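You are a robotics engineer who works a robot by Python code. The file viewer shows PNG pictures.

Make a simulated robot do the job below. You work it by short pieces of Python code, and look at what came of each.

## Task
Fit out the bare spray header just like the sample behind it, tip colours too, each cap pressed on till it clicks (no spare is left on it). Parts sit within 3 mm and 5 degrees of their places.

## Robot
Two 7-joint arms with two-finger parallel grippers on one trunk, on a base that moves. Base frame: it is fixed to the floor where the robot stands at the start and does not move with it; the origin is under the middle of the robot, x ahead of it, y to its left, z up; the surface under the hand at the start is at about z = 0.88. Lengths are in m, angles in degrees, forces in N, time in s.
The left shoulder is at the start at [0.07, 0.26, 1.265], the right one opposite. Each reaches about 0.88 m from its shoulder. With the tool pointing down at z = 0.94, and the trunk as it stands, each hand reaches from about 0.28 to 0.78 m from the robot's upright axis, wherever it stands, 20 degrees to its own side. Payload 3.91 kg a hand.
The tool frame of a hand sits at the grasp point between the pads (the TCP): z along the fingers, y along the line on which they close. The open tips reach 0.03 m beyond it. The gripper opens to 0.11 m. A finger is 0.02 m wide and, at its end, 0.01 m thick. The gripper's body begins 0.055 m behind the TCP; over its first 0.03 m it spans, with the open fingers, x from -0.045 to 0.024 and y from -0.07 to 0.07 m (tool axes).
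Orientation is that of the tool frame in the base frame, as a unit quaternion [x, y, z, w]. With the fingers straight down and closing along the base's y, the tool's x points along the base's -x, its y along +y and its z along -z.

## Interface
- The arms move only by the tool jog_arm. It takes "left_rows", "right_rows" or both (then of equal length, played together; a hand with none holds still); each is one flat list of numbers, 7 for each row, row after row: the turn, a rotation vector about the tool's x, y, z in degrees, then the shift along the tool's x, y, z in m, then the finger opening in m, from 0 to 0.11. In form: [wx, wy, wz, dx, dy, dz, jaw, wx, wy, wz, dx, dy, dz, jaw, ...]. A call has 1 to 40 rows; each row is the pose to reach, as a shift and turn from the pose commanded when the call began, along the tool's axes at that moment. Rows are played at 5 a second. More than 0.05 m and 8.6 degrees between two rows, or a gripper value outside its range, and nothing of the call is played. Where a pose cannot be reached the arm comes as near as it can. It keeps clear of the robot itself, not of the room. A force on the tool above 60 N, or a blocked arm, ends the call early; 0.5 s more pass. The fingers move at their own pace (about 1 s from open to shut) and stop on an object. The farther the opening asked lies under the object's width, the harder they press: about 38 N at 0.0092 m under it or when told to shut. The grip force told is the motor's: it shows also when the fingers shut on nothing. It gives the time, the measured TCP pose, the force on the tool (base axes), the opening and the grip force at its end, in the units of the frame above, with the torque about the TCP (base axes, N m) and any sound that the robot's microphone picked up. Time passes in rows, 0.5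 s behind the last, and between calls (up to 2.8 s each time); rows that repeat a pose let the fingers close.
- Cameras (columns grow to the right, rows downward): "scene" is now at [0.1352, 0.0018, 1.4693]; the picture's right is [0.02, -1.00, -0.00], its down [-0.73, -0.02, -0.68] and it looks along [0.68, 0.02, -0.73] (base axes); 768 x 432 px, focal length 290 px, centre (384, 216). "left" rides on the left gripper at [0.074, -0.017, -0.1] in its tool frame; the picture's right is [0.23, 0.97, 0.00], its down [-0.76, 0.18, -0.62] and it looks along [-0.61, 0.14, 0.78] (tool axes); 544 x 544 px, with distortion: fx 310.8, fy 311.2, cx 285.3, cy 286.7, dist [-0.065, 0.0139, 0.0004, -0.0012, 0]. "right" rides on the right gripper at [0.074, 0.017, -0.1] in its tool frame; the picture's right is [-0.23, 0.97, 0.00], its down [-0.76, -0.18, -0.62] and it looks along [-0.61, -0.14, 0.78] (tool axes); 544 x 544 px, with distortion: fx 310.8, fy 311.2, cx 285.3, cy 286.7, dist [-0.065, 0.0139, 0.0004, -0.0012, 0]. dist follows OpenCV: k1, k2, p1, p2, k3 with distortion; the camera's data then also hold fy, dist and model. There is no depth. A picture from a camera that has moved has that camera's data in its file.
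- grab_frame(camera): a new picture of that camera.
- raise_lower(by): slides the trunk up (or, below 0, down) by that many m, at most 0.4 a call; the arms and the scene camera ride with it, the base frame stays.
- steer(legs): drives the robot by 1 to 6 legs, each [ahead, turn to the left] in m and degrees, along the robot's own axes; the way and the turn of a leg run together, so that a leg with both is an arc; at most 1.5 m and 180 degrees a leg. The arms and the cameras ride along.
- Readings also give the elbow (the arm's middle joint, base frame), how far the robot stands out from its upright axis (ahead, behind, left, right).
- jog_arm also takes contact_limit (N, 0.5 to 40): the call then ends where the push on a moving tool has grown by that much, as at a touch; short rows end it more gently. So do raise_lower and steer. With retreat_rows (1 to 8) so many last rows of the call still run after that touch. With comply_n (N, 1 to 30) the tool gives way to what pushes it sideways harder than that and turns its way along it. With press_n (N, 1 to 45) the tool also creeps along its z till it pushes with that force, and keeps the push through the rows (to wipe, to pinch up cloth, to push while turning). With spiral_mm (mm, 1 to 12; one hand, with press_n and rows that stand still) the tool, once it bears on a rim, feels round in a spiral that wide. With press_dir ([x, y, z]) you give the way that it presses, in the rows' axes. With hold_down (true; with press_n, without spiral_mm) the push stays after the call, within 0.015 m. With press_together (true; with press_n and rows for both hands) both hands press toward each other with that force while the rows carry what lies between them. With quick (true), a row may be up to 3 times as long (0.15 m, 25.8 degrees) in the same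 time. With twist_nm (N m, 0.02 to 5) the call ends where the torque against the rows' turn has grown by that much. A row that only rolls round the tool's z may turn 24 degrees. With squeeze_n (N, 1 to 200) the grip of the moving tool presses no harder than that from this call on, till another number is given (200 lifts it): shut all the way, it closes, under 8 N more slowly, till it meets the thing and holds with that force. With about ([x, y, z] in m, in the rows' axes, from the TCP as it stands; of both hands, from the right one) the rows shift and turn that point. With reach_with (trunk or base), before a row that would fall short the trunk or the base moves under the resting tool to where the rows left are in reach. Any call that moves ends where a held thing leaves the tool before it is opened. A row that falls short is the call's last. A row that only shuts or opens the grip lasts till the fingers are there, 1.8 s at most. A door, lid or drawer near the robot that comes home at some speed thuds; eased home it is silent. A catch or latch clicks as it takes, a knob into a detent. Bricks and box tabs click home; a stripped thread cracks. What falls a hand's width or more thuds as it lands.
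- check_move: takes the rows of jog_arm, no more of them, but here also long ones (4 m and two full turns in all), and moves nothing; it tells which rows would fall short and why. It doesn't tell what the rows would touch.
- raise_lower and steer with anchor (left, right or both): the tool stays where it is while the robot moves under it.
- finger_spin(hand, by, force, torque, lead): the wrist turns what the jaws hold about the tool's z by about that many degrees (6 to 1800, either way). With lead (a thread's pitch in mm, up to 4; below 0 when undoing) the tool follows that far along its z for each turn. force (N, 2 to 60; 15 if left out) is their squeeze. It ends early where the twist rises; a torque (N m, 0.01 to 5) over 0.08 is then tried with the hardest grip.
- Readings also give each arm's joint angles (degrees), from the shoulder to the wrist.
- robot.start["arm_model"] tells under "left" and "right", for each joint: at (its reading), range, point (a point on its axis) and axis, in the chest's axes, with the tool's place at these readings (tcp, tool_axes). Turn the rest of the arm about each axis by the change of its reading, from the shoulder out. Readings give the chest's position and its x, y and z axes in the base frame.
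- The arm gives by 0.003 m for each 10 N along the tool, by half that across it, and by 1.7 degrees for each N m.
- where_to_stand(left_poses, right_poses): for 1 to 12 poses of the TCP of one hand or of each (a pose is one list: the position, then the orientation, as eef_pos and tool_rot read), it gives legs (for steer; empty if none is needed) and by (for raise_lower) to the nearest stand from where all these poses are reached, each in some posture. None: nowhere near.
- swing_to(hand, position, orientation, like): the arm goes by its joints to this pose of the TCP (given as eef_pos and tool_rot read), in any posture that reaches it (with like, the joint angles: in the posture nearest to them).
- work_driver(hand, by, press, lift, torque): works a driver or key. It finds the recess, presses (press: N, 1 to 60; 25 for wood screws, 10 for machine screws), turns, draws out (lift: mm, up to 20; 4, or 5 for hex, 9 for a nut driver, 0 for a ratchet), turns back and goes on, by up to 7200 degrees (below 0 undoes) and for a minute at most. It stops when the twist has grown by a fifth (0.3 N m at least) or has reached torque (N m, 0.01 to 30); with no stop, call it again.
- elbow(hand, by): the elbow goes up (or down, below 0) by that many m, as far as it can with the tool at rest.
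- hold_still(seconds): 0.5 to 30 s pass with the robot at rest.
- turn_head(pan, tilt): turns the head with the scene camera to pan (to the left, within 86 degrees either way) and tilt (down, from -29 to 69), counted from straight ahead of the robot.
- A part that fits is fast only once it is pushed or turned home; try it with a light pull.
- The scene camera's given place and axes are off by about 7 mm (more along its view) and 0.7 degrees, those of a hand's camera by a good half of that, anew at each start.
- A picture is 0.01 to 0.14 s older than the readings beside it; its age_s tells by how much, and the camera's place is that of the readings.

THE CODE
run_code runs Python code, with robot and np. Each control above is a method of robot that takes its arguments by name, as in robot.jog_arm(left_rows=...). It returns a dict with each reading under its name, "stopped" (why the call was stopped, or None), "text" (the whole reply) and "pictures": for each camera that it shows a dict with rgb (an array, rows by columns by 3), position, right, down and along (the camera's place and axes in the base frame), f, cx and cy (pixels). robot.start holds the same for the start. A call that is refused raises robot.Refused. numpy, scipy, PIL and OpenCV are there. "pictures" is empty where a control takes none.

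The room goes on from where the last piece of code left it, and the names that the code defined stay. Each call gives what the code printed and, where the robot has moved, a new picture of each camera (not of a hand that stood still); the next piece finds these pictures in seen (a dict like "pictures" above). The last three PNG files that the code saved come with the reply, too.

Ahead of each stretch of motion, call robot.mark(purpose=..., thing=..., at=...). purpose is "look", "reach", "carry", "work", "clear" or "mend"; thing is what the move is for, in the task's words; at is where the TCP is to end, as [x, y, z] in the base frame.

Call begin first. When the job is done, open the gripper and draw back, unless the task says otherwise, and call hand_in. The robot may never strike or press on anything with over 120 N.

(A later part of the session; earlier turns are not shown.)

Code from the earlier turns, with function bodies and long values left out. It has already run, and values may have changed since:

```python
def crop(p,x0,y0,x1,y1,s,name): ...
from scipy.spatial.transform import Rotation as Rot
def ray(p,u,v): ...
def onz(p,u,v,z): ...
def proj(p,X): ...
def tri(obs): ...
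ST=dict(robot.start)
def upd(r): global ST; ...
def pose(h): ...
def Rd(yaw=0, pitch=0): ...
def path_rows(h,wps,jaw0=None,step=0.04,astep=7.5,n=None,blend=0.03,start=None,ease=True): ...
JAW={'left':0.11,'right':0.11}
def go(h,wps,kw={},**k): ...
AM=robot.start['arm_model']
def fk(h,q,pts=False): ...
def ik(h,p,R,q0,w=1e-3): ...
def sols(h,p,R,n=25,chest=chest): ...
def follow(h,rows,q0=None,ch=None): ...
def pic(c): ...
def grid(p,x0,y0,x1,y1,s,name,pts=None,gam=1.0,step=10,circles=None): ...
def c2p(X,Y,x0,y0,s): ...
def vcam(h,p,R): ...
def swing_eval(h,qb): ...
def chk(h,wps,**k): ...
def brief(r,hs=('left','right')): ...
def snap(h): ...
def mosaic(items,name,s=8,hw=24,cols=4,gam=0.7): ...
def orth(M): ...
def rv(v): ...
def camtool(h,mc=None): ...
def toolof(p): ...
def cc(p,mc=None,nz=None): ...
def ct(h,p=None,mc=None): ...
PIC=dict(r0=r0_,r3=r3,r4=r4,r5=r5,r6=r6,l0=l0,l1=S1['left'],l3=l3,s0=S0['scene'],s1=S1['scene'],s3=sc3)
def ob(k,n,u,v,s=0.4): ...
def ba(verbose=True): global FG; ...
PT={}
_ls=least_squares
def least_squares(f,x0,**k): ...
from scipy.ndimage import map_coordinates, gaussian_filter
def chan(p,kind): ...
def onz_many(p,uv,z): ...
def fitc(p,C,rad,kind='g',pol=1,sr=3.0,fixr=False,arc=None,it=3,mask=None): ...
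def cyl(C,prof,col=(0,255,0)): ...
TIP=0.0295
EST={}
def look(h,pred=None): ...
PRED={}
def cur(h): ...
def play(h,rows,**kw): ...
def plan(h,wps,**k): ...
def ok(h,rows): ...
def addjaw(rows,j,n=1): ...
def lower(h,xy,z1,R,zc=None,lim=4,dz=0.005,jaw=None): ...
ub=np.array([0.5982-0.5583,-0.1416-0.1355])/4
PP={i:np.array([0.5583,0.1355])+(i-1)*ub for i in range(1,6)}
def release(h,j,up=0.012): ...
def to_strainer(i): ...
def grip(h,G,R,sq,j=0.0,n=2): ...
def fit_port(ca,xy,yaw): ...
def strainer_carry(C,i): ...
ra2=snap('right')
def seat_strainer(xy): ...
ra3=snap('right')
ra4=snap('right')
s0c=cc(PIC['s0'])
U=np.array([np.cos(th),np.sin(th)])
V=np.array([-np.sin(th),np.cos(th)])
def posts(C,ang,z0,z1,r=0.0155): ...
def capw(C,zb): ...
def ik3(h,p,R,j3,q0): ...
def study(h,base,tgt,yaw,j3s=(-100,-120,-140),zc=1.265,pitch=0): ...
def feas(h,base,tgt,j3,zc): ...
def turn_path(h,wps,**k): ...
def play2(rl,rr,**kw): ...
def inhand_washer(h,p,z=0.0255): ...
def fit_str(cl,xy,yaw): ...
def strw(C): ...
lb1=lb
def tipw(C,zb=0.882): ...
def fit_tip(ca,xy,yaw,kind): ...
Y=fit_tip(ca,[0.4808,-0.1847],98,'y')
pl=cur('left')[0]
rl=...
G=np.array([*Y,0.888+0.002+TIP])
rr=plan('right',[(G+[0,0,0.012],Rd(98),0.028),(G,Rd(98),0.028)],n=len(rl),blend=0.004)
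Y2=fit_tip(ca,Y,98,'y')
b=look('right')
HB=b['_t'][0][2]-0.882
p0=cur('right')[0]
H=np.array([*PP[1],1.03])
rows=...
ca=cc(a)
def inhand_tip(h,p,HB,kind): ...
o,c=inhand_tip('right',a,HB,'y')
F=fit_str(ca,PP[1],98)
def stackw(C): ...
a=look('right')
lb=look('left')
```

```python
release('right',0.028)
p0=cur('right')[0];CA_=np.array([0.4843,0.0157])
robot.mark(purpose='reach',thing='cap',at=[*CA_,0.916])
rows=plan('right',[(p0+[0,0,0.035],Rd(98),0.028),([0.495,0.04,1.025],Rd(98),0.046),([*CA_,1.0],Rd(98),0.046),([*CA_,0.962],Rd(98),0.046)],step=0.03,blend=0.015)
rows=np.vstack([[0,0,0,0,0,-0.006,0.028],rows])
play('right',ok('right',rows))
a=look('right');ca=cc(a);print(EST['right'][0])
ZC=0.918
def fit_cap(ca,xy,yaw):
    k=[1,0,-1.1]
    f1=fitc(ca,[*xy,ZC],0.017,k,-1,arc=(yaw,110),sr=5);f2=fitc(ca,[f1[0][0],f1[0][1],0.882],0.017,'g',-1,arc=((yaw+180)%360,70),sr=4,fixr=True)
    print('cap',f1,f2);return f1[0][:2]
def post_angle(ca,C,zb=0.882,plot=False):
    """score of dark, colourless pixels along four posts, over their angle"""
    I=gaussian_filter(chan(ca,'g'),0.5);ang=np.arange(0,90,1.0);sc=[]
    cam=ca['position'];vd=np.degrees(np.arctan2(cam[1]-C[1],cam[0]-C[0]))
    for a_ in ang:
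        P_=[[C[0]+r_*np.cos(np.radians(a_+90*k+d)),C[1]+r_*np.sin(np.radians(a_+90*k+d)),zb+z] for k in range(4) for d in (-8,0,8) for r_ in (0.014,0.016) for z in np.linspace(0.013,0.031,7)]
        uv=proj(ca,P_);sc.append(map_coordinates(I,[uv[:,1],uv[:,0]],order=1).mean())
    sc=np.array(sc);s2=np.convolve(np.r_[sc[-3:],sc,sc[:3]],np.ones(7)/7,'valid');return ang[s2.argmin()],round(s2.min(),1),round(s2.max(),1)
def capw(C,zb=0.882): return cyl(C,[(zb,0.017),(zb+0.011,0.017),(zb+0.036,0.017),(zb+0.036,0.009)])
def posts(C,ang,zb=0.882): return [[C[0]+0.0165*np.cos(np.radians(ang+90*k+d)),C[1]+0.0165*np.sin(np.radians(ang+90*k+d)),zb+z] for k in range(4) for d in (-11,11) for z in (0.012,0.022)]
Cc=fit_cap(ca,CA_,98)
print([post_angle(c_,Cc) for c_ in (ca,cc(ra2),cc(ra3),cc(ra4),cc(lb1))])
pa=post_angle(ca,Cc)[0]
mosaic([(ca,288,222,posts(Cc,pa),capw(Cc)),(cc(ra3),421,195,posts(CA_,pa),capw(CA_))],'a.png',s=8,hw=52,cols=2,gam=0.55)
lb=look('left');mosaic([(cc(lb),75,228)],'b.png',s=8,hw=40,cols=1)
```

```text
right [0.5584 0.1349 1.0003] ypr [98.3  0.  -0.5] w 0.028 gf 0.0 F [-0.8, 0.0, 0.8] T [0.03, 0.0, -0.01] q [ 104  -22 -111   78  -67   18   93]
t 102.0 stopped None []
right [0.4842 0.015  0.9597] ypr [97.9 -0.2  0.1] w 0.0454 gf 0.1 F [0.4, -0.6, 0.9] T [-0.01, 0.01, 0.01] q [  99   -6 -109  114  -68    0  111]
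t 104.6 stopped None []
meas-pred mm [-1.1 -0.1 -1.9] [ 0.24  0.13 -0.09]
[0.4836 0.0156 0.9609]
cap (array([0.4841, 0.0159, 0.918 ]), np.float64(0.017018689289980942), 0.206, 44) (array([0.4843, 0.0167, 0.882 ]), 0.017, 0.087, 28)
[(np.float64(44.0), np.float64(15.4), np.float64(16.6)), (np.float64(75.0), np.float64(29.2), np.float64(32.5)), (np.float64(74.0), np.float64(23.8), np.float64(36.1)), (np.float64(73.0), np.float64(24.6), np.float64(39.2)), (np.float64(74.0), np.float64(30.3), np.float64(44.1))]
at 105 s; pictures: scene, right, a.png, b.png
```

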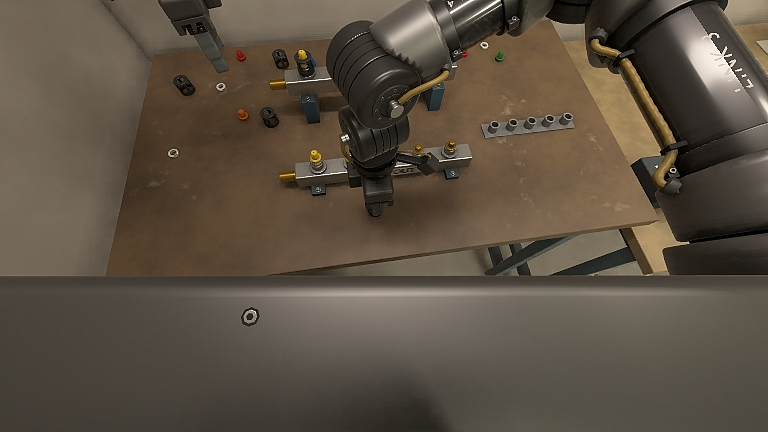

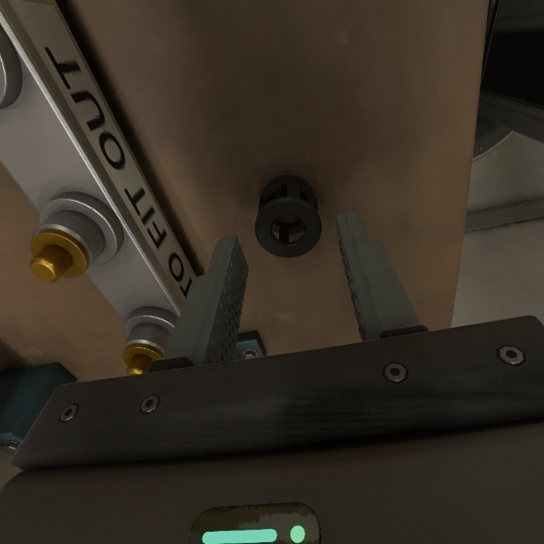

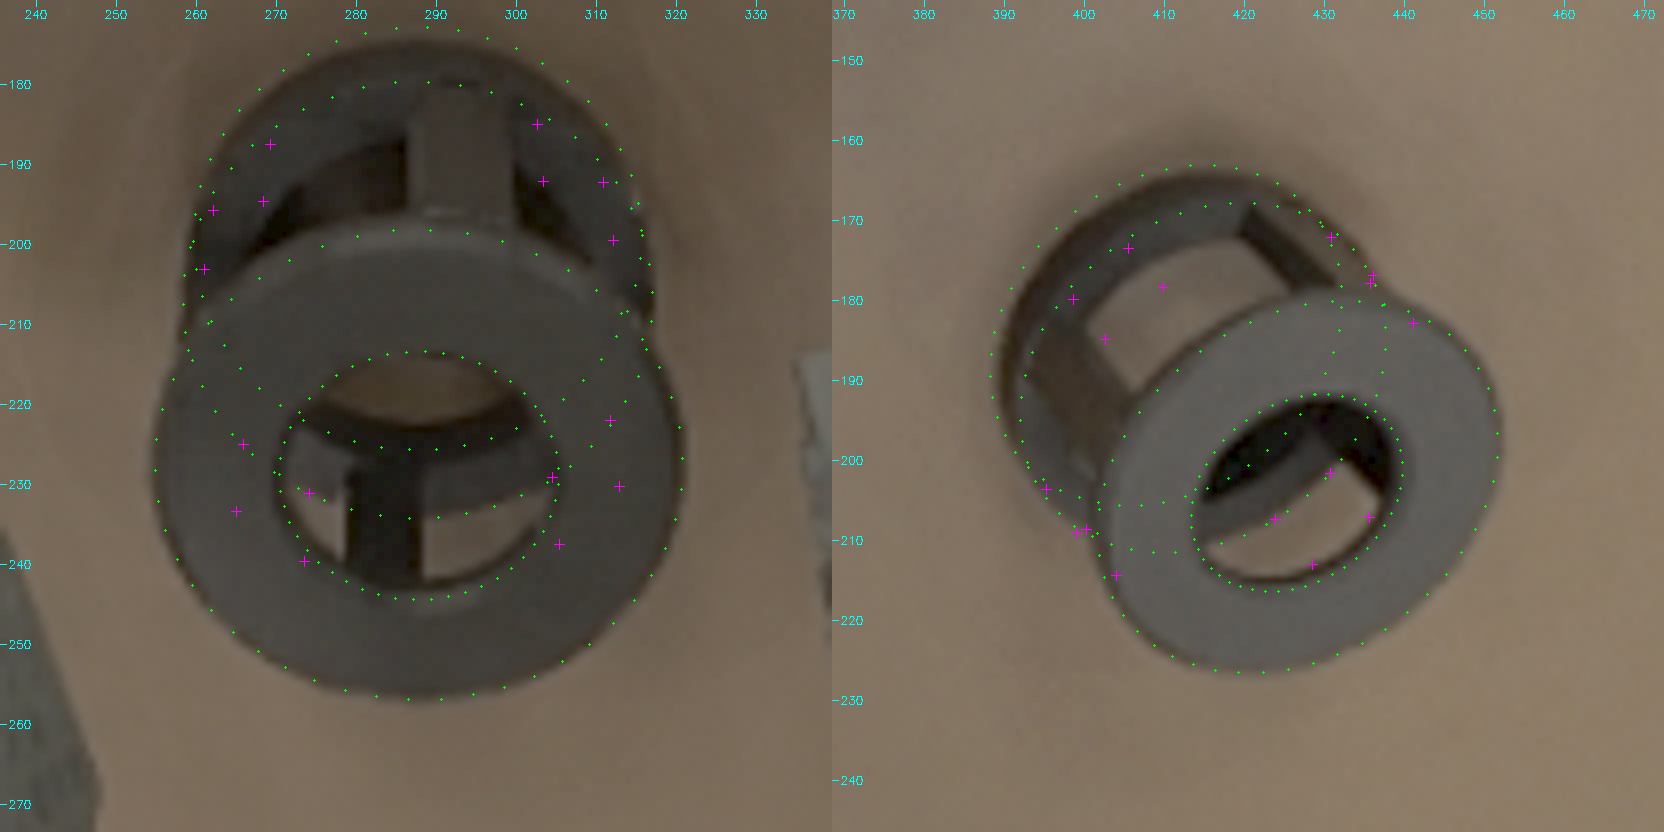

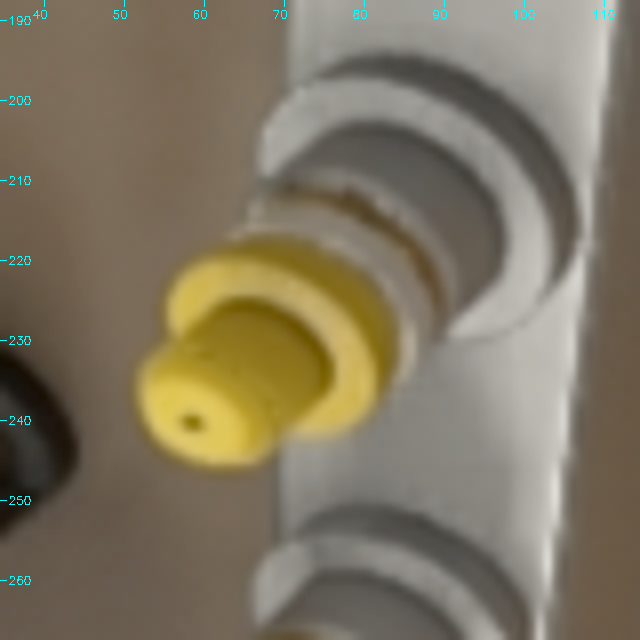

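```python
def cap_grip(h,Cc,yaw):
    G=np.array([*Cc,0.887+TIP])
    rows=plan(h,[(G+[0,0,0.03],Rd(yaw),JAW[h]),(G,Rd(yaw),JAW[h])],step=0.016,blend=0.004)
    robot.mark(purpose='reach',thing='cap',at=list(G))
    play(h,ok(h,addjaw(rows,0.0)),squeeze_n=200)
    assert 0.029<ST[h+'_gripper_width']<0.037
    b=look(h);HT=b['_t'][0][2]-ZC;print('cap top below TCP',HT)
    c=ct(h,b);f=fitc(c,[0,0,HT],0.017,[1,0,-1.1],-1,arc=(180,45),sr=5,fixr=True);print('in hand',f)
    return b,HT,f[0]
b,HT,o=cap_grip('right',Cc,98)
p0=cur('right')[0];H=np.array([*PP[1],1.034])
rows=plan('right',[(p0+[0,0,0.05],Rd(98),0),(p0+[0.005,0.02,0.115],Rd(92),0),(H+[0,0,0.012],Rd(77),0),(H,Rd(77),0)],step=0.03,blend=0.02)
robot.mark(purpose='carry',thing='cap',at=[H[0],H[1],0.975])
play('right',ok('right',rows))
a=look('right');ca=cc(a);print(EST['right'][0])
f=fitc(ca,[*PP[1],0.937],0.017,'g',1,arc=(257,75),sr=4,fixr=True);print(f)
def capin(o,HT): return cyl(o,[(HT,0.017),(HT,0.009),(HT+0.0345,0.017)],(255,0,0))
mosaic([(ct('right',b),288,255,None,capin(o,HT)),(ca,288,225,None,cyl(f[0],[(0.937,0.017),(0.952,0.0122),(0.968,0.011)])+cyl(EST['right'][0]+EST['right'][1].apply([o[0],o[1],0]),[(EST['right'][0][2]-HT-0.0345,0.017)],(255,0,0)))],'a.png',s=6,hw=72,cols=2,gam=0.6)
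```

```text
right [0.4843 0.0152 0.9164] ypr [97.9  0.3  0. ] w 0.0328 gf 37.9 F [-0.1, 0.2, 0.5] T [0.02, 0.04, 0.02] q [  94   -8 -114  110  -66   -4  108]
t 106.9 stopped None []
meas-pred mm [ 0.2 -0.3  0.2] [-0.33  0.02 -0.15]
cap top below TCP -0.0013643329963687334
in hand (array([ 0.0002,  0.0002, -0.0014]), 0.017, 0.088, 19)
right [0.5593 0.1353 1.0346] ypr [77.1  0.3  0.1] w 0.0328 gf 38.2 F [-0.1, 0.5, 0.2] T [0.04, -0.01, 0.0] q [ 106  -21 -105   78  -72   19  113]
t 109.6 stopped None []
meas-pred mm [0.7 0.5 0.8] [-0.16  0.1   0.06]
[0.5587 0.1358 1.0345]
(array([0.5583, 0.1361, 0.937 ]), 0.017, 0.059, 21)
at 110 s; pictures: scene, right, a.png
```

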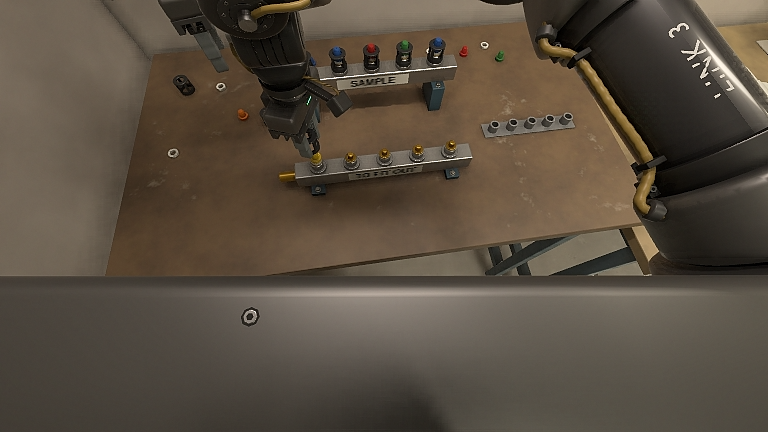

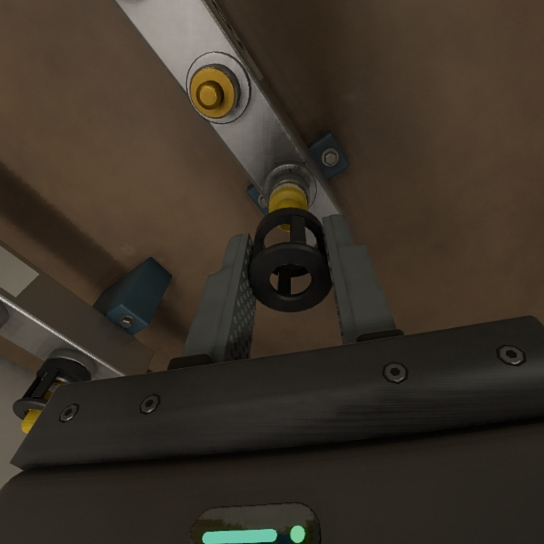

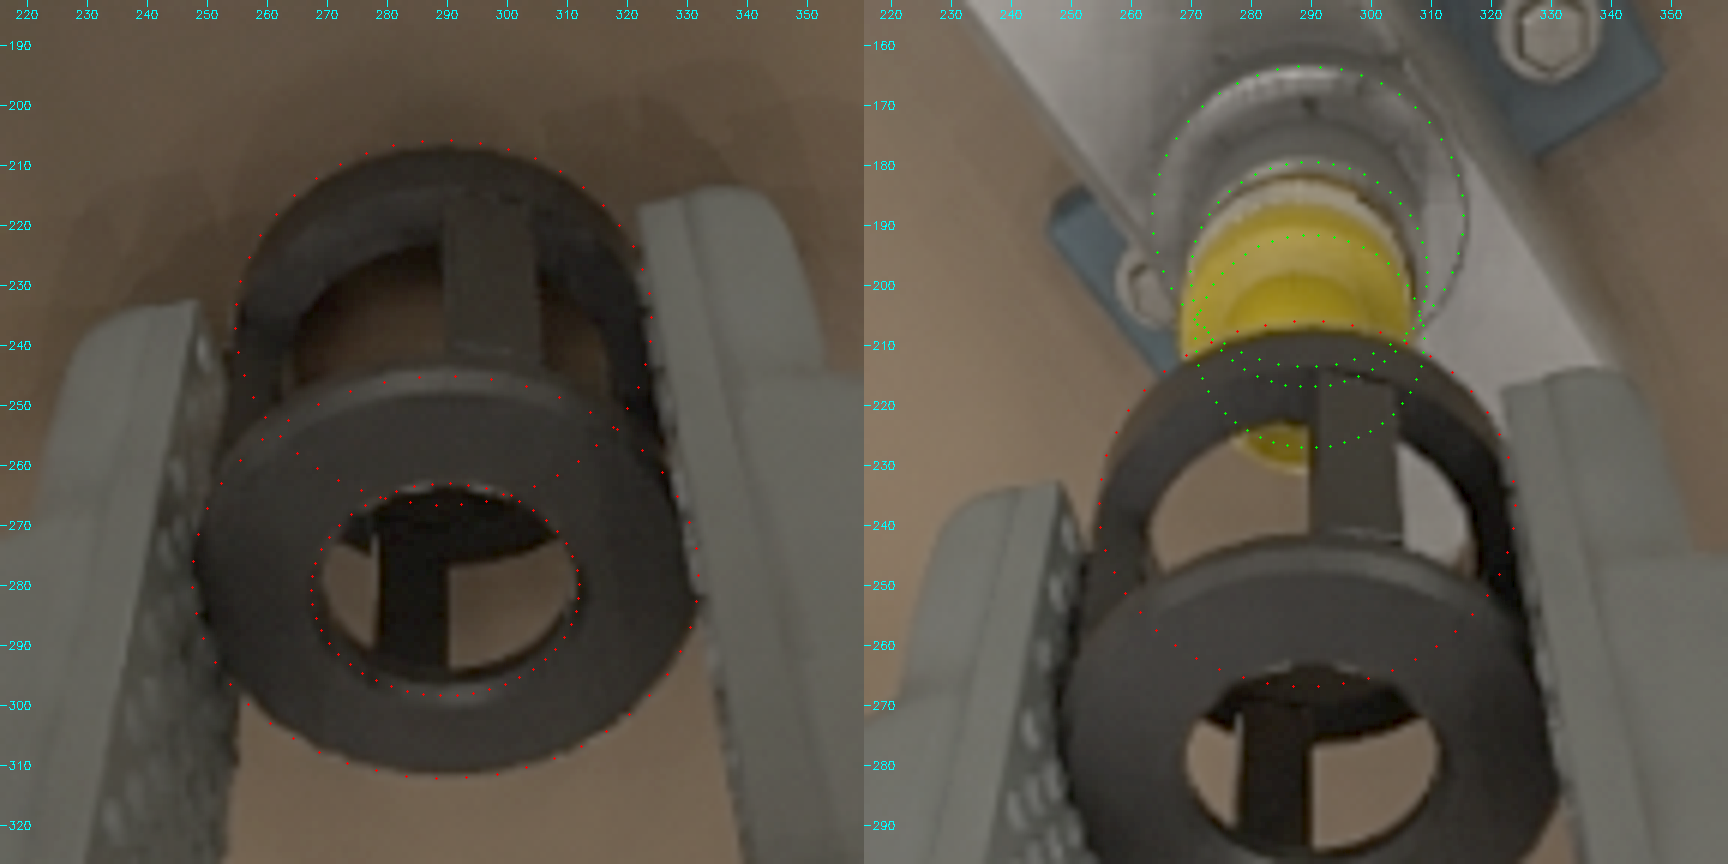

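```python
lower('right',f[0][:2],0.968,Rd(77),lim=5)
a=look('right');print(EST['right'][0]);lb=look('left')
mosaic([(cc(a),288,255),(cc(lb),75,228)],'a.png',s=6,hw=64,cols=2,gam=0.6)
```

```text
right [0.559  0.1357 0.9857] ypr [77.1 -0.3 -0.1] w 0.0327 gf 37.9 F [-0.9, -0.4, 0.5] T [-0.01, -0.01, 0.02] q [ 102  -22 -110   77  -69   15  113]
t 112.5 stopped stopped in row 12 (right hand): the force on the tool changed by as much as was asked; the commanded pose now lies on the row's line, as far along as the tool got ["stopped in row 12 (right hand): the force on the tool changed by as much as was asked; the commanded pose now lies on the row's line, as far along as the tool got"]
[0.5589 0.136  0.9865]
at 112 s; pictures: scene, right, a.png
```

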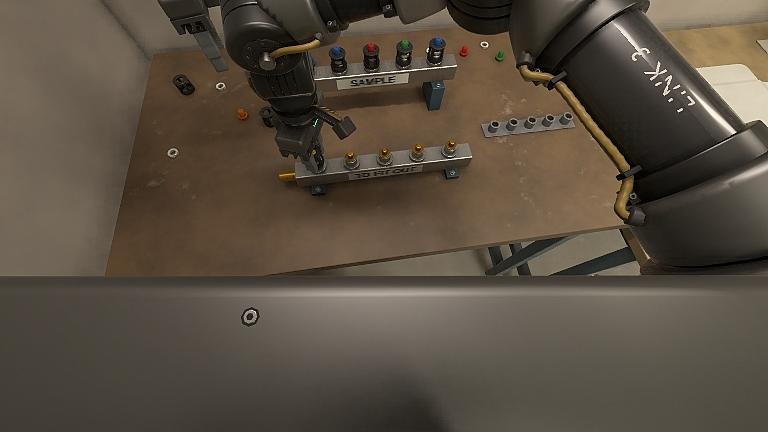

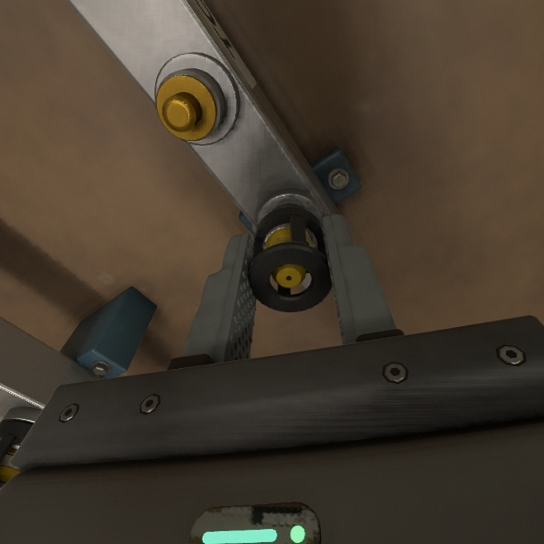

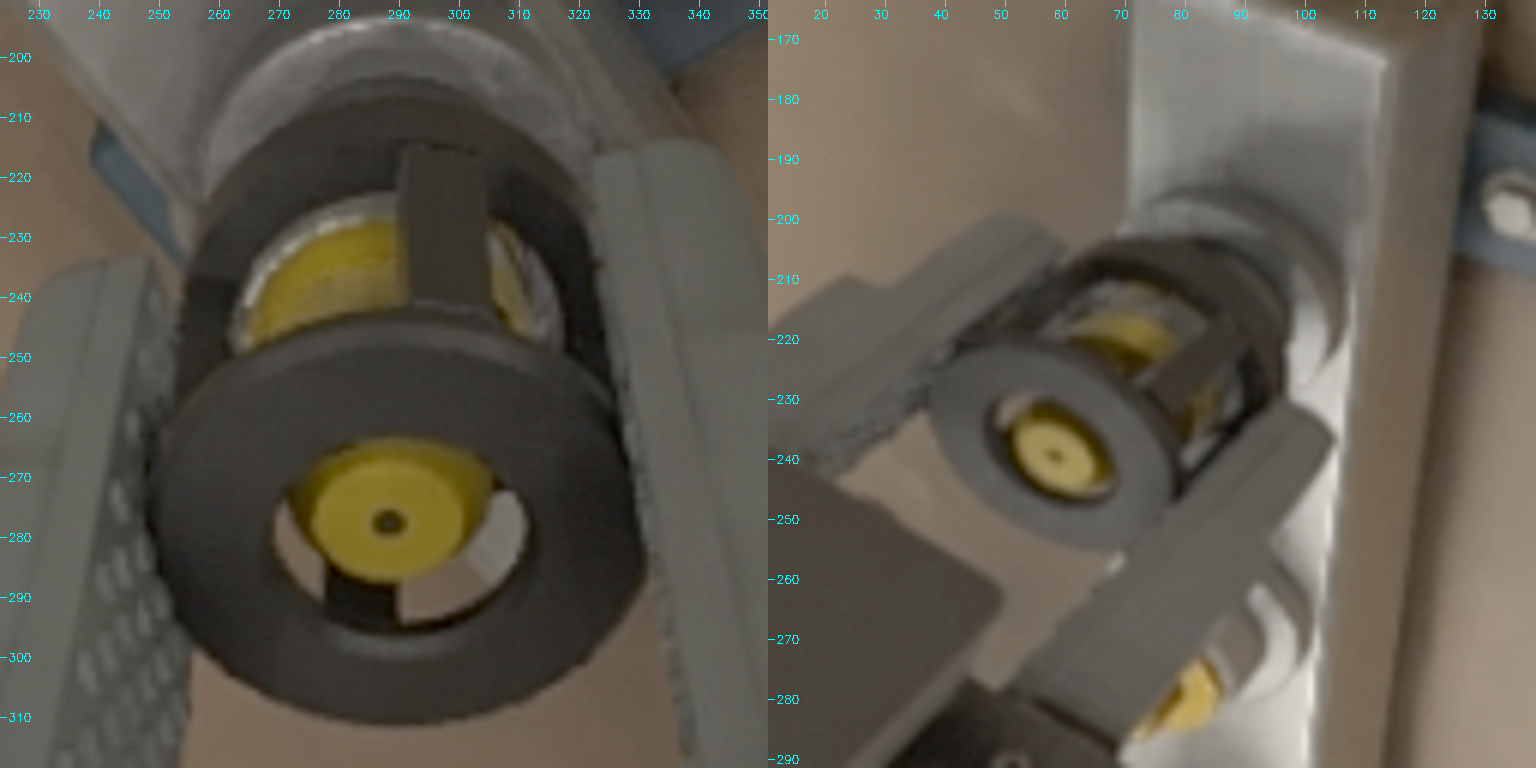

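```python
ca=cc(a);tp,tR=EST['right']
f=fitc(ca,[*PP[1],0.937],0.017,'g',1,arc=(257,60),sr=4,fixr=True);print(f,tR.inv().apply(f[0]-tp))
c=ct('right',a)
g=fitc(c,[0,0,HT+0.0335],0.017,'g',-1,arc=(0,55),sr=3,fixr=True);print(g)
g2=fitc(c,[0,0,HT],0.017,[1,0,-1.1],-1,arc=(180,45),sr=5,fixr=True);print(g2)
g3=fitc(c,[0,0,HT+0.003],0.0012,'g',-1,sr=4);print('tip hole',g3)
f2=fitc(ca,[*PP[2],0.937],0.017,'g',1,arc=(250,100),sr=4);print('p2',f2,f2[0][:2]-ub)
mosaic([(ca,288,225,None,cyl(f[0],[(0.937,0.017),(0.938,0.0122)]))],'a.png',s=10,hw=48,cols=1,gam=0.6)
```

```text
(array([0.559 , 0.1365, 0.937 ]), 0.017, 0.054, 23) [-0.0003  0.0001  0.0495]
(array([0.0003, 0.0003, 0.0321]), 0.017, 0.085, 19)
(array([ 0.0003,  0.0005, -0.0014]), 0.017, 0.109, 19)
tip hole (array([-0.    , -0.0004,  0.0016]), np.float64(0.0011311591199812776), 0.009, 72)
p2 (array([0.5692, 0.0667, 0.937 ]), np.float64(0.016976192675572155), 0.044, 38) [0.5593 0.136 ]
at 112 s; pictures: a.png
```

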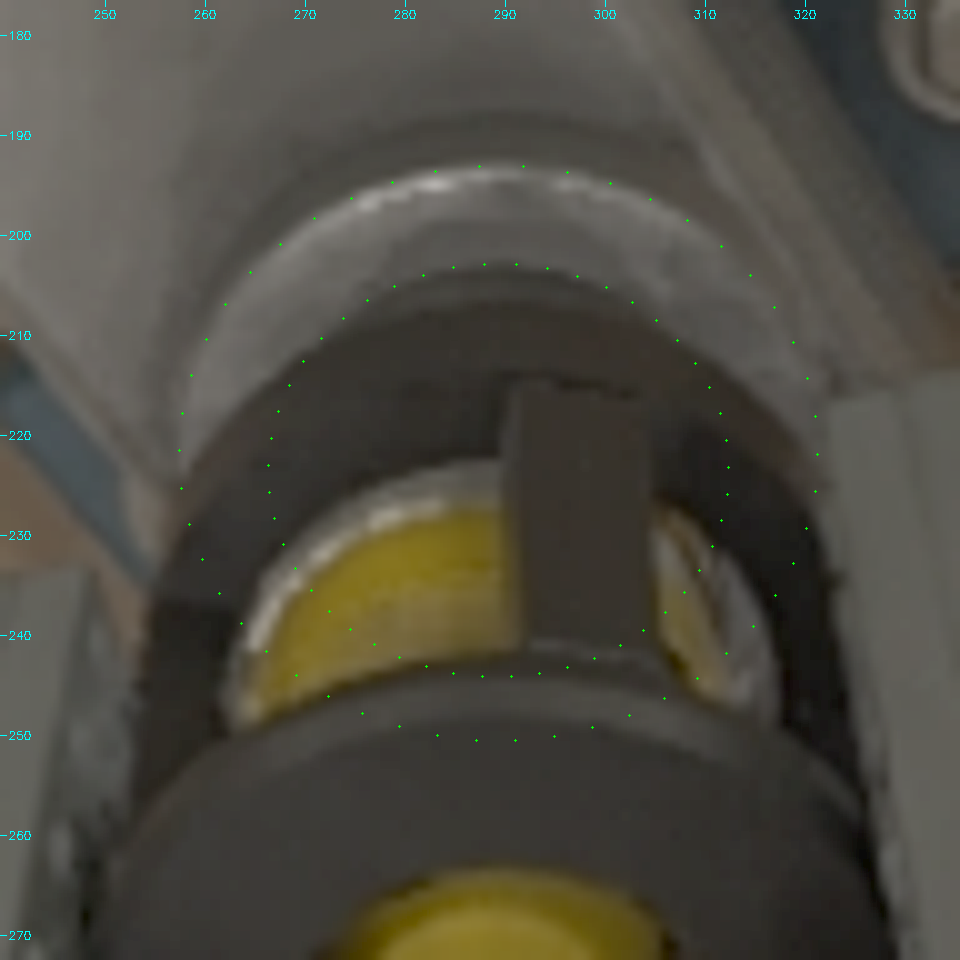

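```python
robot.mark(purpose='work',thing='cap',at=[*PP[1],0.973])
r=play('right',[[0,0,0,0,0,0,0.0]]*5,press_n=30,spiral_mm=2)
a=look('right');print(EST['right'][0]);lb=look('left')
mosaic([(cc(a),288,255),(cc(lb),75,228)],'a.png',s=6,hw=64,cols=2,gam=0.6)
```

```text
right [0.558  0.1342 0.9746] ypr [77.1 -0.1 -0.1] w 0.0327 gf 37.9 F [-3.4, -3.0, 3.3] T [-0.02, -0.02, 0.02] q [ 100  -22 -110   76  -68   14  113]
t 115.1 stopped stopped in row 5 (right hand): it sank and bears again, or is held from two sides; the commanded pose is now the measured one ['the right tool went since the first touch: [0.0002, -0.0006, -0.0108]', 'heard: snap', 'stopped in row 5 (right hand): it sank and bears again, or is held from two sides; the commanded pose is now the measured one']
[0.5586 0.1349 0.9755]
at 115 s; pictures: scene, right, a.png
```

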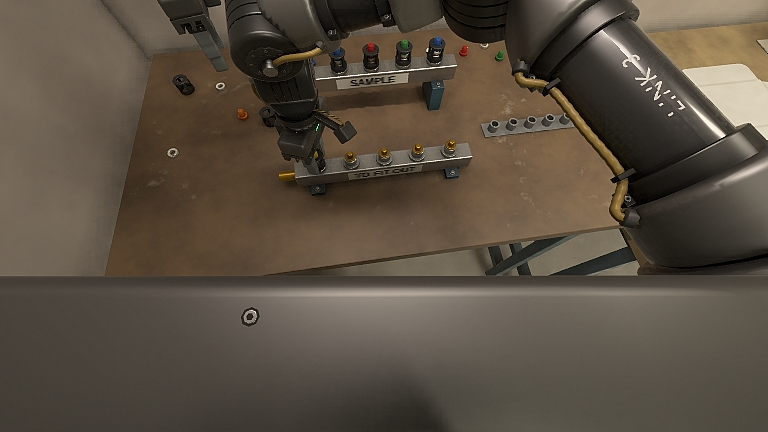

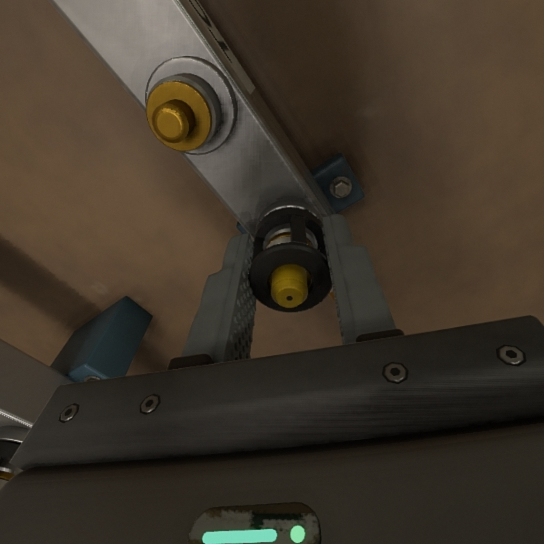

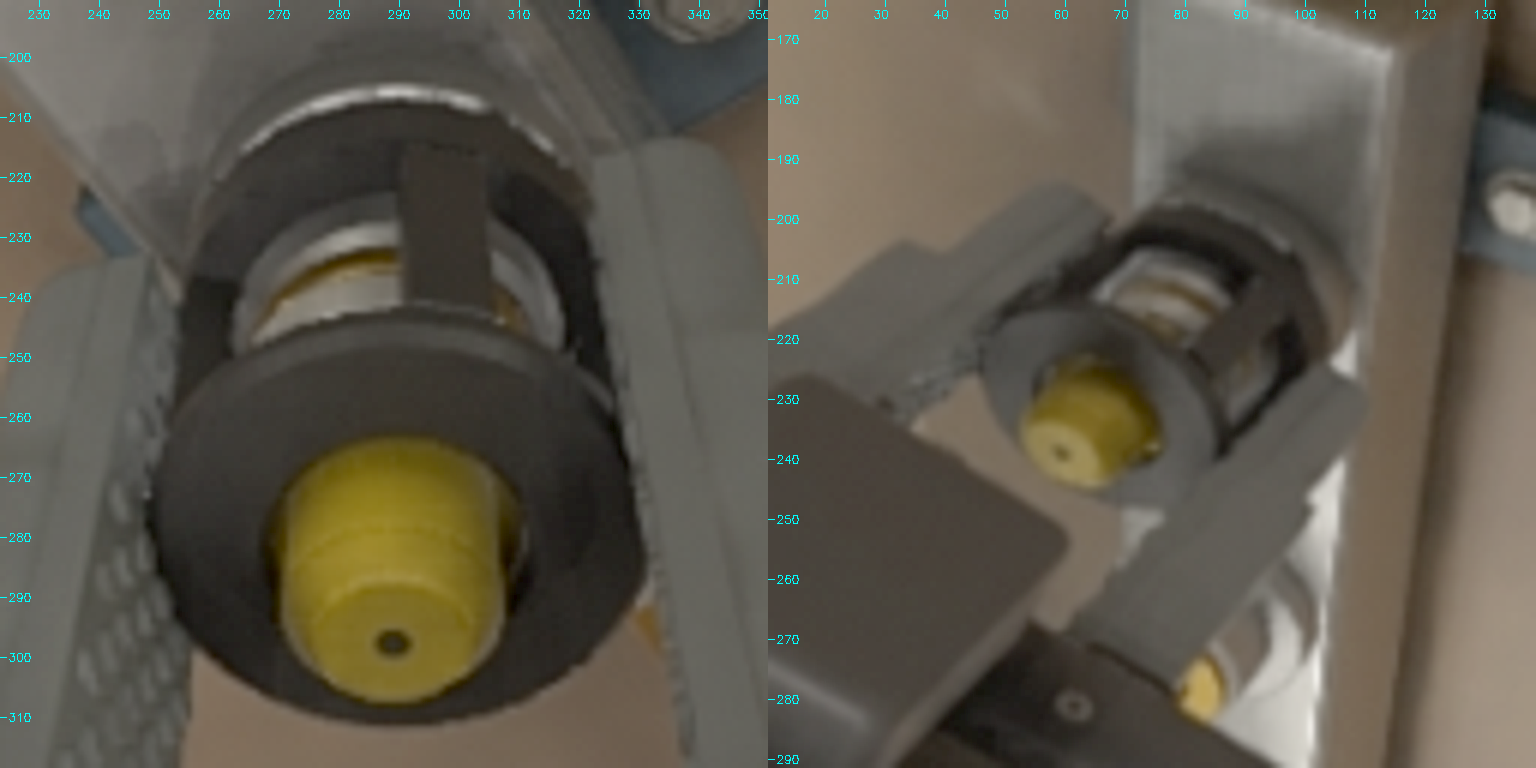

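```python
def pull(h,d=0.003):
    robot.mark(purpose='work',thing='cap',at=list(cur(h)[0]))
    z0=cur(h)[0][2]
    r=play(h,[[0,0,0,0,0,-d/2,0.0],[0,0,0,0,0,-d,0.0],[0,0,0,0,0,-d,0.0],[0,0,0,0,0,-d,0.0]])
    print('rose',ST[h+'_eef_pos'][2]-z0);return r
r=pull('right')
a2=look('right')
mosaic([(cc(a),288,255),(cc(a2),288,255)],'a.png',s=6,hw=64,cols=2,gam=0.6)
```

```text
right [0.558  0.1342 0.9746] ypr [77.1 -0.1 -0.1] w 0.0327 gf 37.7 F [-1.7, -2.8, -4.2] T [-0.04, 0.05, 0.03] q [ 100  -22 -110   77  -68   14  113]
t 115.9 stopped None []
rose -0.0009279894811194955
meas-pred mm [-0.  0. -3.] [-0.02 -0.01  0.02]
at 116 s; pictures: scene, a.png
```

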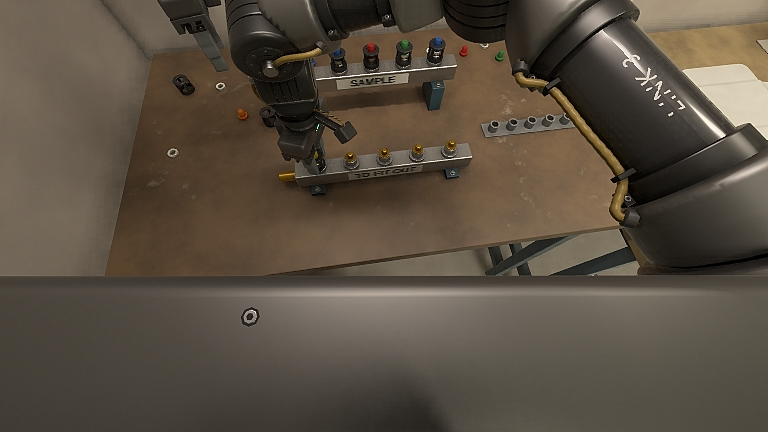

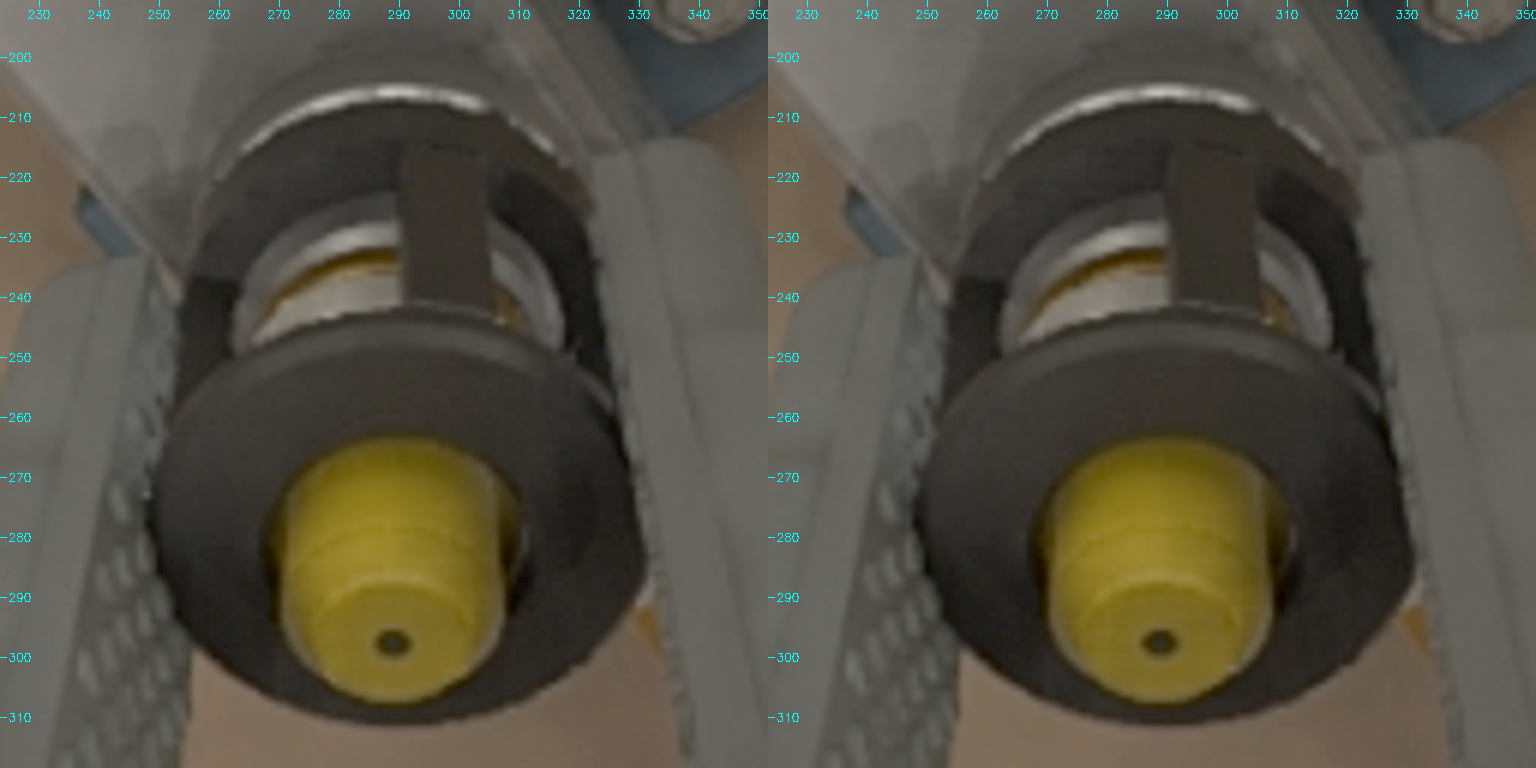

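```python
release('right',0.046)
a=look('right')
p0=cur('right')[0]
robot.mark(purpose='clear',thing='cap',at=[0.66,-0.17,1.10])
rows=plan('right',[(p0+[0,0,0.06],Rd(77),0.046),([0.60,0.0,1.09],Rd(77),0.04),([0.66,-0.17,1.10],Rd(77),0.034)],step=0.035,blend=0.025)
rows=np.vstack([[0,0,0,0,0,-0.006,0.046],rows])
play('right',ok('right',rows))
sN=snap('scene');csN=cc(sN)
print('blue1',onz(cc(PIC['s3']),*c2p(607,238,190,10,5),0.904))
def margin(h,base,tgt,zc=1.265):
    """least joint margin in degrees over a few elbow places, and the elbow's v"""
    bx,by,hd=base;Rb=Rot.from_euler('z',hd,degrees=True);c=np.array([bx,by,zc])
    p=Rb.inv().apply(np.array(tgt)-c);rg=np.array(AM[h]['range'])[:6]
    def f(x):
        pp,RR=fk(h,np.r_[x,0]);return np.r_[(pp-p)*10,RR[:2,2],1e-3*np.radians(x[2]+110)]
    s=_ls(f,[100,25,-110,80,-65,10],bounds=(rg[:,0]+1,rg[:,1]-1),max_nfev=30)
    if np.linalg.norm(s.fun[:5])>3e-3: return None
    return (Rb.apply(fk(h,np.r_[s.x,0],True)[2])+c)[3,:2]@V
LT=dict(w1=[0.625,0.485,0.913],w2=[0.83,0.42,0.913],cD=[0.814,0.5,0.916],cB=[0.717,0.273,0.916],cC=[0.915,0.274,0.916],cE=[0.935,0.031,0.916],b1=[0.92,0.2,0.92],**{'p%d'%i:[*PP[i],1.01] for i in (2,3,4,5)})
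RT=dict(w3=[0.994,-0.288,0.913],w5=[0.967,-0.132,0.913],tg=[0.949,-0.323,0.92],cE=[0.935,0.031,0.916],**{'p%d'%i:[*PP[i],1.01] for i in (2,3,4,5)})
for hd in (0,8,16):
  for bx in (0.25,0.28):
    for by in (-0.16,-0.12,-0.08,-0.04):
        base=(bx,by,hd);L_={n:margin('left',base,t) for n,t in LT.items()};R_={n:margin('right',base,t) for n,t in RT.items()}
        print(base,'L miss',[n for n in L_ if L_[n] is None],'wall',{n:round(float(v),2) for n,v in L_.items() if v and v>0.39},'R miss',[n for n in R_ if R_[n] is None])
```

```text
right [0.5582 0.1346 0.9744] ypr [77.1 -0.1 -0.1] w 0.0456 gf 0.0 F [-0.4, -0.5, -0.5] T [0.05, 0.02, 0.0] q [ 100  -22 -110   77  -68   14  113]
t 116.9 stopped None []
meas-pred mm [ 0.2  0.4 -0.2] [-0.   -0.    0.01]
right [ 0.6616 -0.1697  1.101 ] ypr [76.9 -0.2  0. ] w 0.0347 gf 0.1 F [0.1, 0.1, 0.2] T [-0.03, 0.04, 0.0] q [ 117   20 -116   98  -71   23   89]
t 120.6 stopped None []
blue1 [0.916 0.191 0.904]
(0.25, -0.16, 0) L miss ['p2'] wall {'w1': 0.41} R miss ['w3', 'w5', 'cE', 'p2', 'p3']
(0.25, -0.12, 0) L miss ['p2'] wall {'w1': 0.45} R miss ['w3', 'w5', 'cE', 'p2']
(0.25, -0.08, 0) L miss ['p2'] wall {'w1': 0.48} R miss ['w3', 'w5', 'cE', 'p2']
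(0.25, -0.04, 0) L miss ['cE'] wall {'w1': 0.52, 'cD': 0.4} R miss ['w3', 'w5', 'cE']
(0.28, -0.16, 0) L miss ['p2', 'p3'] wall {'w1': 0.41} R miss ['w3', 'w5', 'cE', 'p2', 'p3']
(0.28, -0.12, 0) L miss ['p2', 'p3'] wall {'w1': 0.45} R miss ['w3', 'w5', 'cE', 'p2']
(0.28, -0.08, 0) L miss ['p2'] wall {'w1': 0.49} R miss ['w3', 'w5', 'cE', 'p2']
(0.28, -0.04, 0) L miss ['p2'] wall {'w1': 0.52, 'w2': 0.39, 'cD': 0.42} R miss ['w3', 'w5', 'cE']
(0.25, -0.16, 8) L miss ['cD', 'cC', 'cE', 'b1'] wall {'w1': 0.4} R miss ['w3', 'w5', 'cE', 'p2']
(0.25, -0.12, 8) L miss ['cC', 'cE', 'b1'] wall {'w1': 0.44} R miss ['w3', 'w5', 'cE', 'p2']
(0.25, -0.08, 8) L miss ['cC', 'cE'] wall {'w1': 0.48} R miss ['w3', 'w5', 'cE']
(0.25, -0.04, 8) L miss ['cE', 'b1', 'p5'] wall {'w1': 0.51} R miss ['w3', 'cE']
(0.28, -0.16, 8) L miss ['p2'] wall {'w1': 0.41} R miss ['w5', 'cE', 'p2']
(0.28, -0.12, 8) L miss ['p2'] wall {'w1': 0.45} R miss ['cE', 'p2']
(0.28, -0.08, 8) L miss ['cE'] wall {'w1': 0.49} R miss ['cE']
(0.28, -0.04, 8) L miss ['cE', 'p5'] wall {'w1': 0.52, 'cD': 0.4} R miss ['p5']
(0.25, -0.16, 16) L miss ['w2', 'cD', 'cC', 'cE', 'b1'] wall {'w1': 0.39} R miss ['cE']
(0.25, -0.12, 16) L miss ['w2', 'cD', 'cC', 'cE', 'b1'] wall {'w1': 0.43} R miss ['cE']
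(0.25, -0.08, 16) L miss ['cD', 'cC', 'cE', 'b1', 'p5'] wall {'w1': 0.47} R miss ['cE', 'p5']
(0.25, -0.04, 16) L miss ['cC', 'cE', 'b1', 'p5'] wall {'w1': 0.5} R miss ['p5']
(0.28, -0.16, 16) L miss ['cD', 'cC', 'cE', 'b1'] wall {'w1': 0.4} R miss ['cE', 'p2']
(0.28, -0.12, 16) L miss ['cD', 'cC', 'cE', 'b1'] wall {'w1': 0.44} R miss ['cE', 'p5']
(0.28, -0.08, 16) L miss ['cC', 'cE', 'b1', 'p5'] wall {'w1': 0.48} R miss ['p5']
(0.28, -0.04, 16) L miss ['cC', 'cE', 'b1', 'p4', 'p5'] wall {'w1': 0.51} R miss ['p4', 'p5']
at 121 s; pictures: scene, right
```

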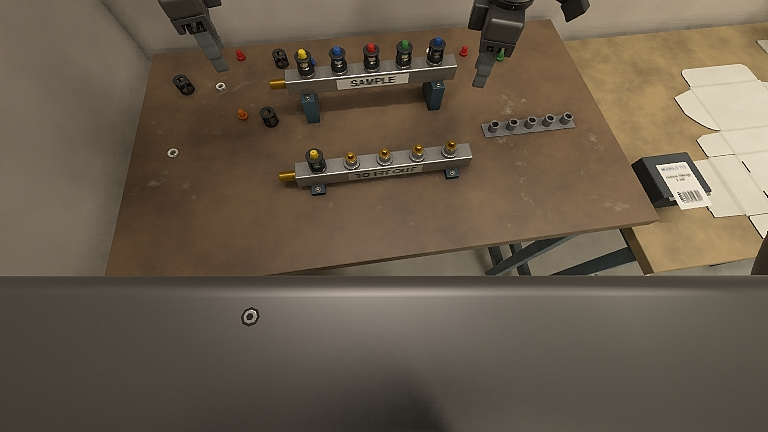

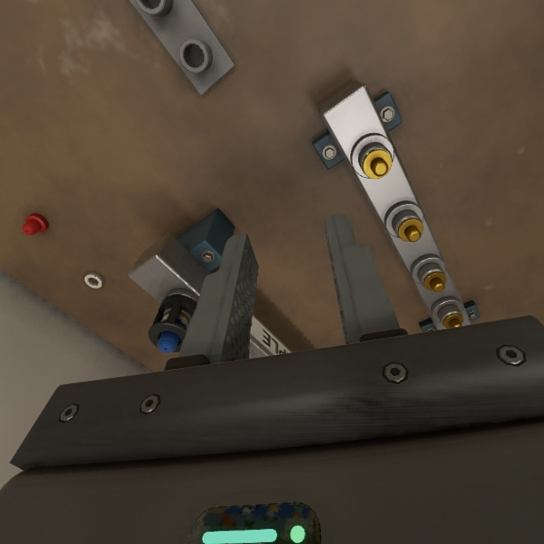

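```python
def endpose(b,legs):
    x,y,h=b
    for L_,t in legs:
        tr=np.radians(t);c=L_*np.sinc(tr/2/np.pi);x+=c*np.cos(np.radians(h)+tr/2);y+=c*np.sin(np.radians(h)+tr/2);h+=t
    return np.array([x,y,h])
b0=(0.1197,0.0,0.1);B=np.array([0.283,-0.118,8.0])
mk=lambda x:[[0.03,x[0]],[x[1],0],[0.03,B[2]-b0[2]-x[0]]]
s=_ls(lambda x:(endpose(b0,mk(x))-B)[:2],[-40,0.15],x_scale=[10,0.1]);legs=[[float(round(a_,3)) for a_ in l] for l in mk(s.x)];print(legs)
robot.mark(purpose='reach',thing='parts behind the sample')
r=upd(robot.steer(legs=legs));print(r['text'])
for h in ('left','right'): PRED[h]=None;EST[h]=None
```

```text
[[0.03, -42.505], [0.147, 0.0], [0.03, 50.405]]
t: 126.4
left_eef_pos: [0.805, 0.2536, 1.1084]
left_tool_rot: [0.514, 0.858, -0.003, -0.002]
left_wrist_force: [-0.4, -0.3, 0.5]
left_ft_torque: [0.01, 0.01, 0.01]
left_gripper_width: 0.0474
left_grasp_force: 0.0
left_joint angles: [119.8, 30.0, -123.7, 90.6, -72.1, 25.7, 76.8]
left_elbow: [0.5907, 0.3582, 1.4209]
right_eef_pos: [0.8445, -0.2077, 1.1005]
right_tool_rot: [-0.678, 0.736, -0.001, -0.001]
right_wrist_force: [0.4, 0.8, 0.7]
right_ft_torque: [0.0, 0.0, -0.01]
right_gripper_width: 0.0347
right_grasp_force: 0.0
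right_joint angles: [116.8, 19.6, -115.4, 97.2, -71.3, 23.0, 88.8]
right_elbow: [0.736, -0.418, 1.4163]
trunk travel left (down, up): [-0.776, 0.164]
robot x, y, heading: [0.2849, -0.1186, 8.5]
stands out: [0.632, 0.284, 0.509, 0.436]
chest position: [0.2837, -0.1197, 1.2658]
chest axes: [[0.9892, 0.1463, -0.0005], [-0.1463, 0.9892, 0.0008], [0.0006, -0.0007, 1.0]]
head pan, tilt: [-0.1, 66.9]
at 126 s; pictures: scene, right, left
```

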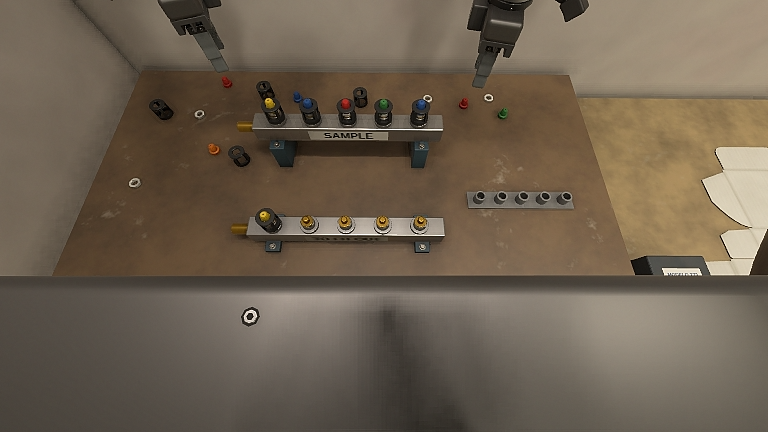

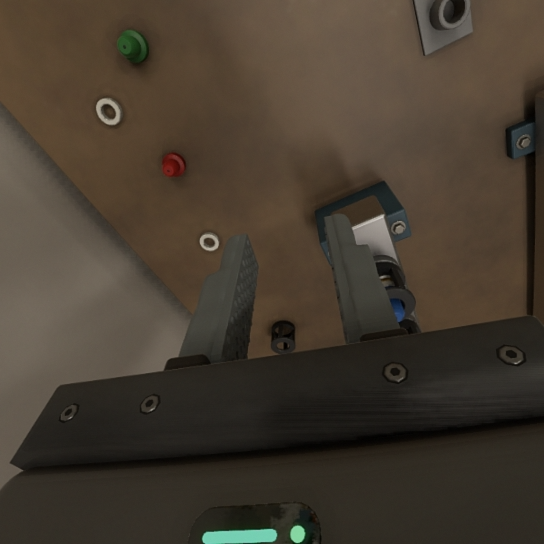

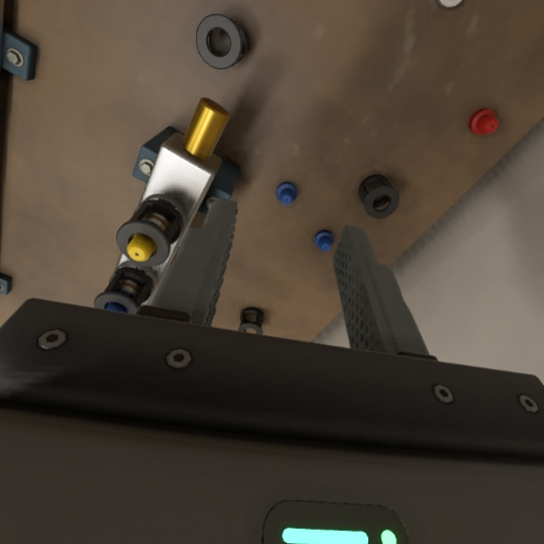

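```python
lB=look('left');rB=look('right');sB=snap('scene');cl=cc(lB);ca=cc(rB);cs_=cc(sB)
print(EST['left'][0],EST['right'][0])
o1,d1=ray(s0c,170,112);o2,d2=ray(cs_,103,36)
t=np.linalg.solve(np.c_[d1[:2],-d2[:2]],o2[:2]-o1[:2]);X=o1+d1*t[0];print('room corner',X,X[:2]@U,X[:2]@V)
POS={}
for n,c_,uv,z in [('b2',cl,(286.5,199),0.9043),('b1',cl,(324,244.5),0.9043),('cC',cl,(381,202),0.918),('cB',cl,(219,41),0.918),('cE',ca,(283,345),0.918),('w5',ca,(209,242),0.8875),('w3',ca,(108.5,111.5),0.8875),('tr',ca,(170,168),0.9043),('tg',ca,(126,45),0.9043)]:
    POS[n]=onz(c_,*uv,z)[:2];print(n,POS[n])
POS.update(w1=PT['w1'][:2],w2=PT['w2'][:2],cD=PT['cD'][:2])
grid(cs_,40,0,240,210,5,'a.png',pts=[[*POS['w1'],0.8865],[*POS['w2'],0.8865],[*POS['cD'],0.918]]+[[X[0],X[1],z] for z in (0.9,1.0,1.1)],gam=0.8)
grid(s0c,120,40,260,190,5,'b.png',pts=[[X[0],X[1],z] for z in (0.9,1.0,1.1)],gam=0.8)
mosaic([(cl,287,194,None,tipw(POS['b2'])),(cl,324,241,None,tipw(POS['b1'])),(cl,379,196,None,capw(POS['cC'])),(cl,221,41,None,capw(POS['cB'])),(ca,283,337,None,capw(POS['cE'])),(ca,174,165,None,tipw(POS['tr']))],'c.png',s=7,hw=32,cols=3,gam=0.55)
```

```text
[0.8046 0.2532 1.1083] [ 0.8441 -0.2075  1.1014]
room corner [0.9771 0.6899 1.0165] 1.0655229364291106 0.5434765821237717
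b2 [0.8425 0.2079]
b1 [0.9101 0.1953]
cC [0.9104 0.2724]
cB [0.7173 0.2738]
cE [0.9282 0.0321]
w5 [ 0.9655 -0.1326]
w3 [ 0.9922 -0.2875]
tr [ 0.9569 -0.2261]
tg [ 0.9406 -0.3226]
at 126 s; pictures: a.png, b.png, c.png
```

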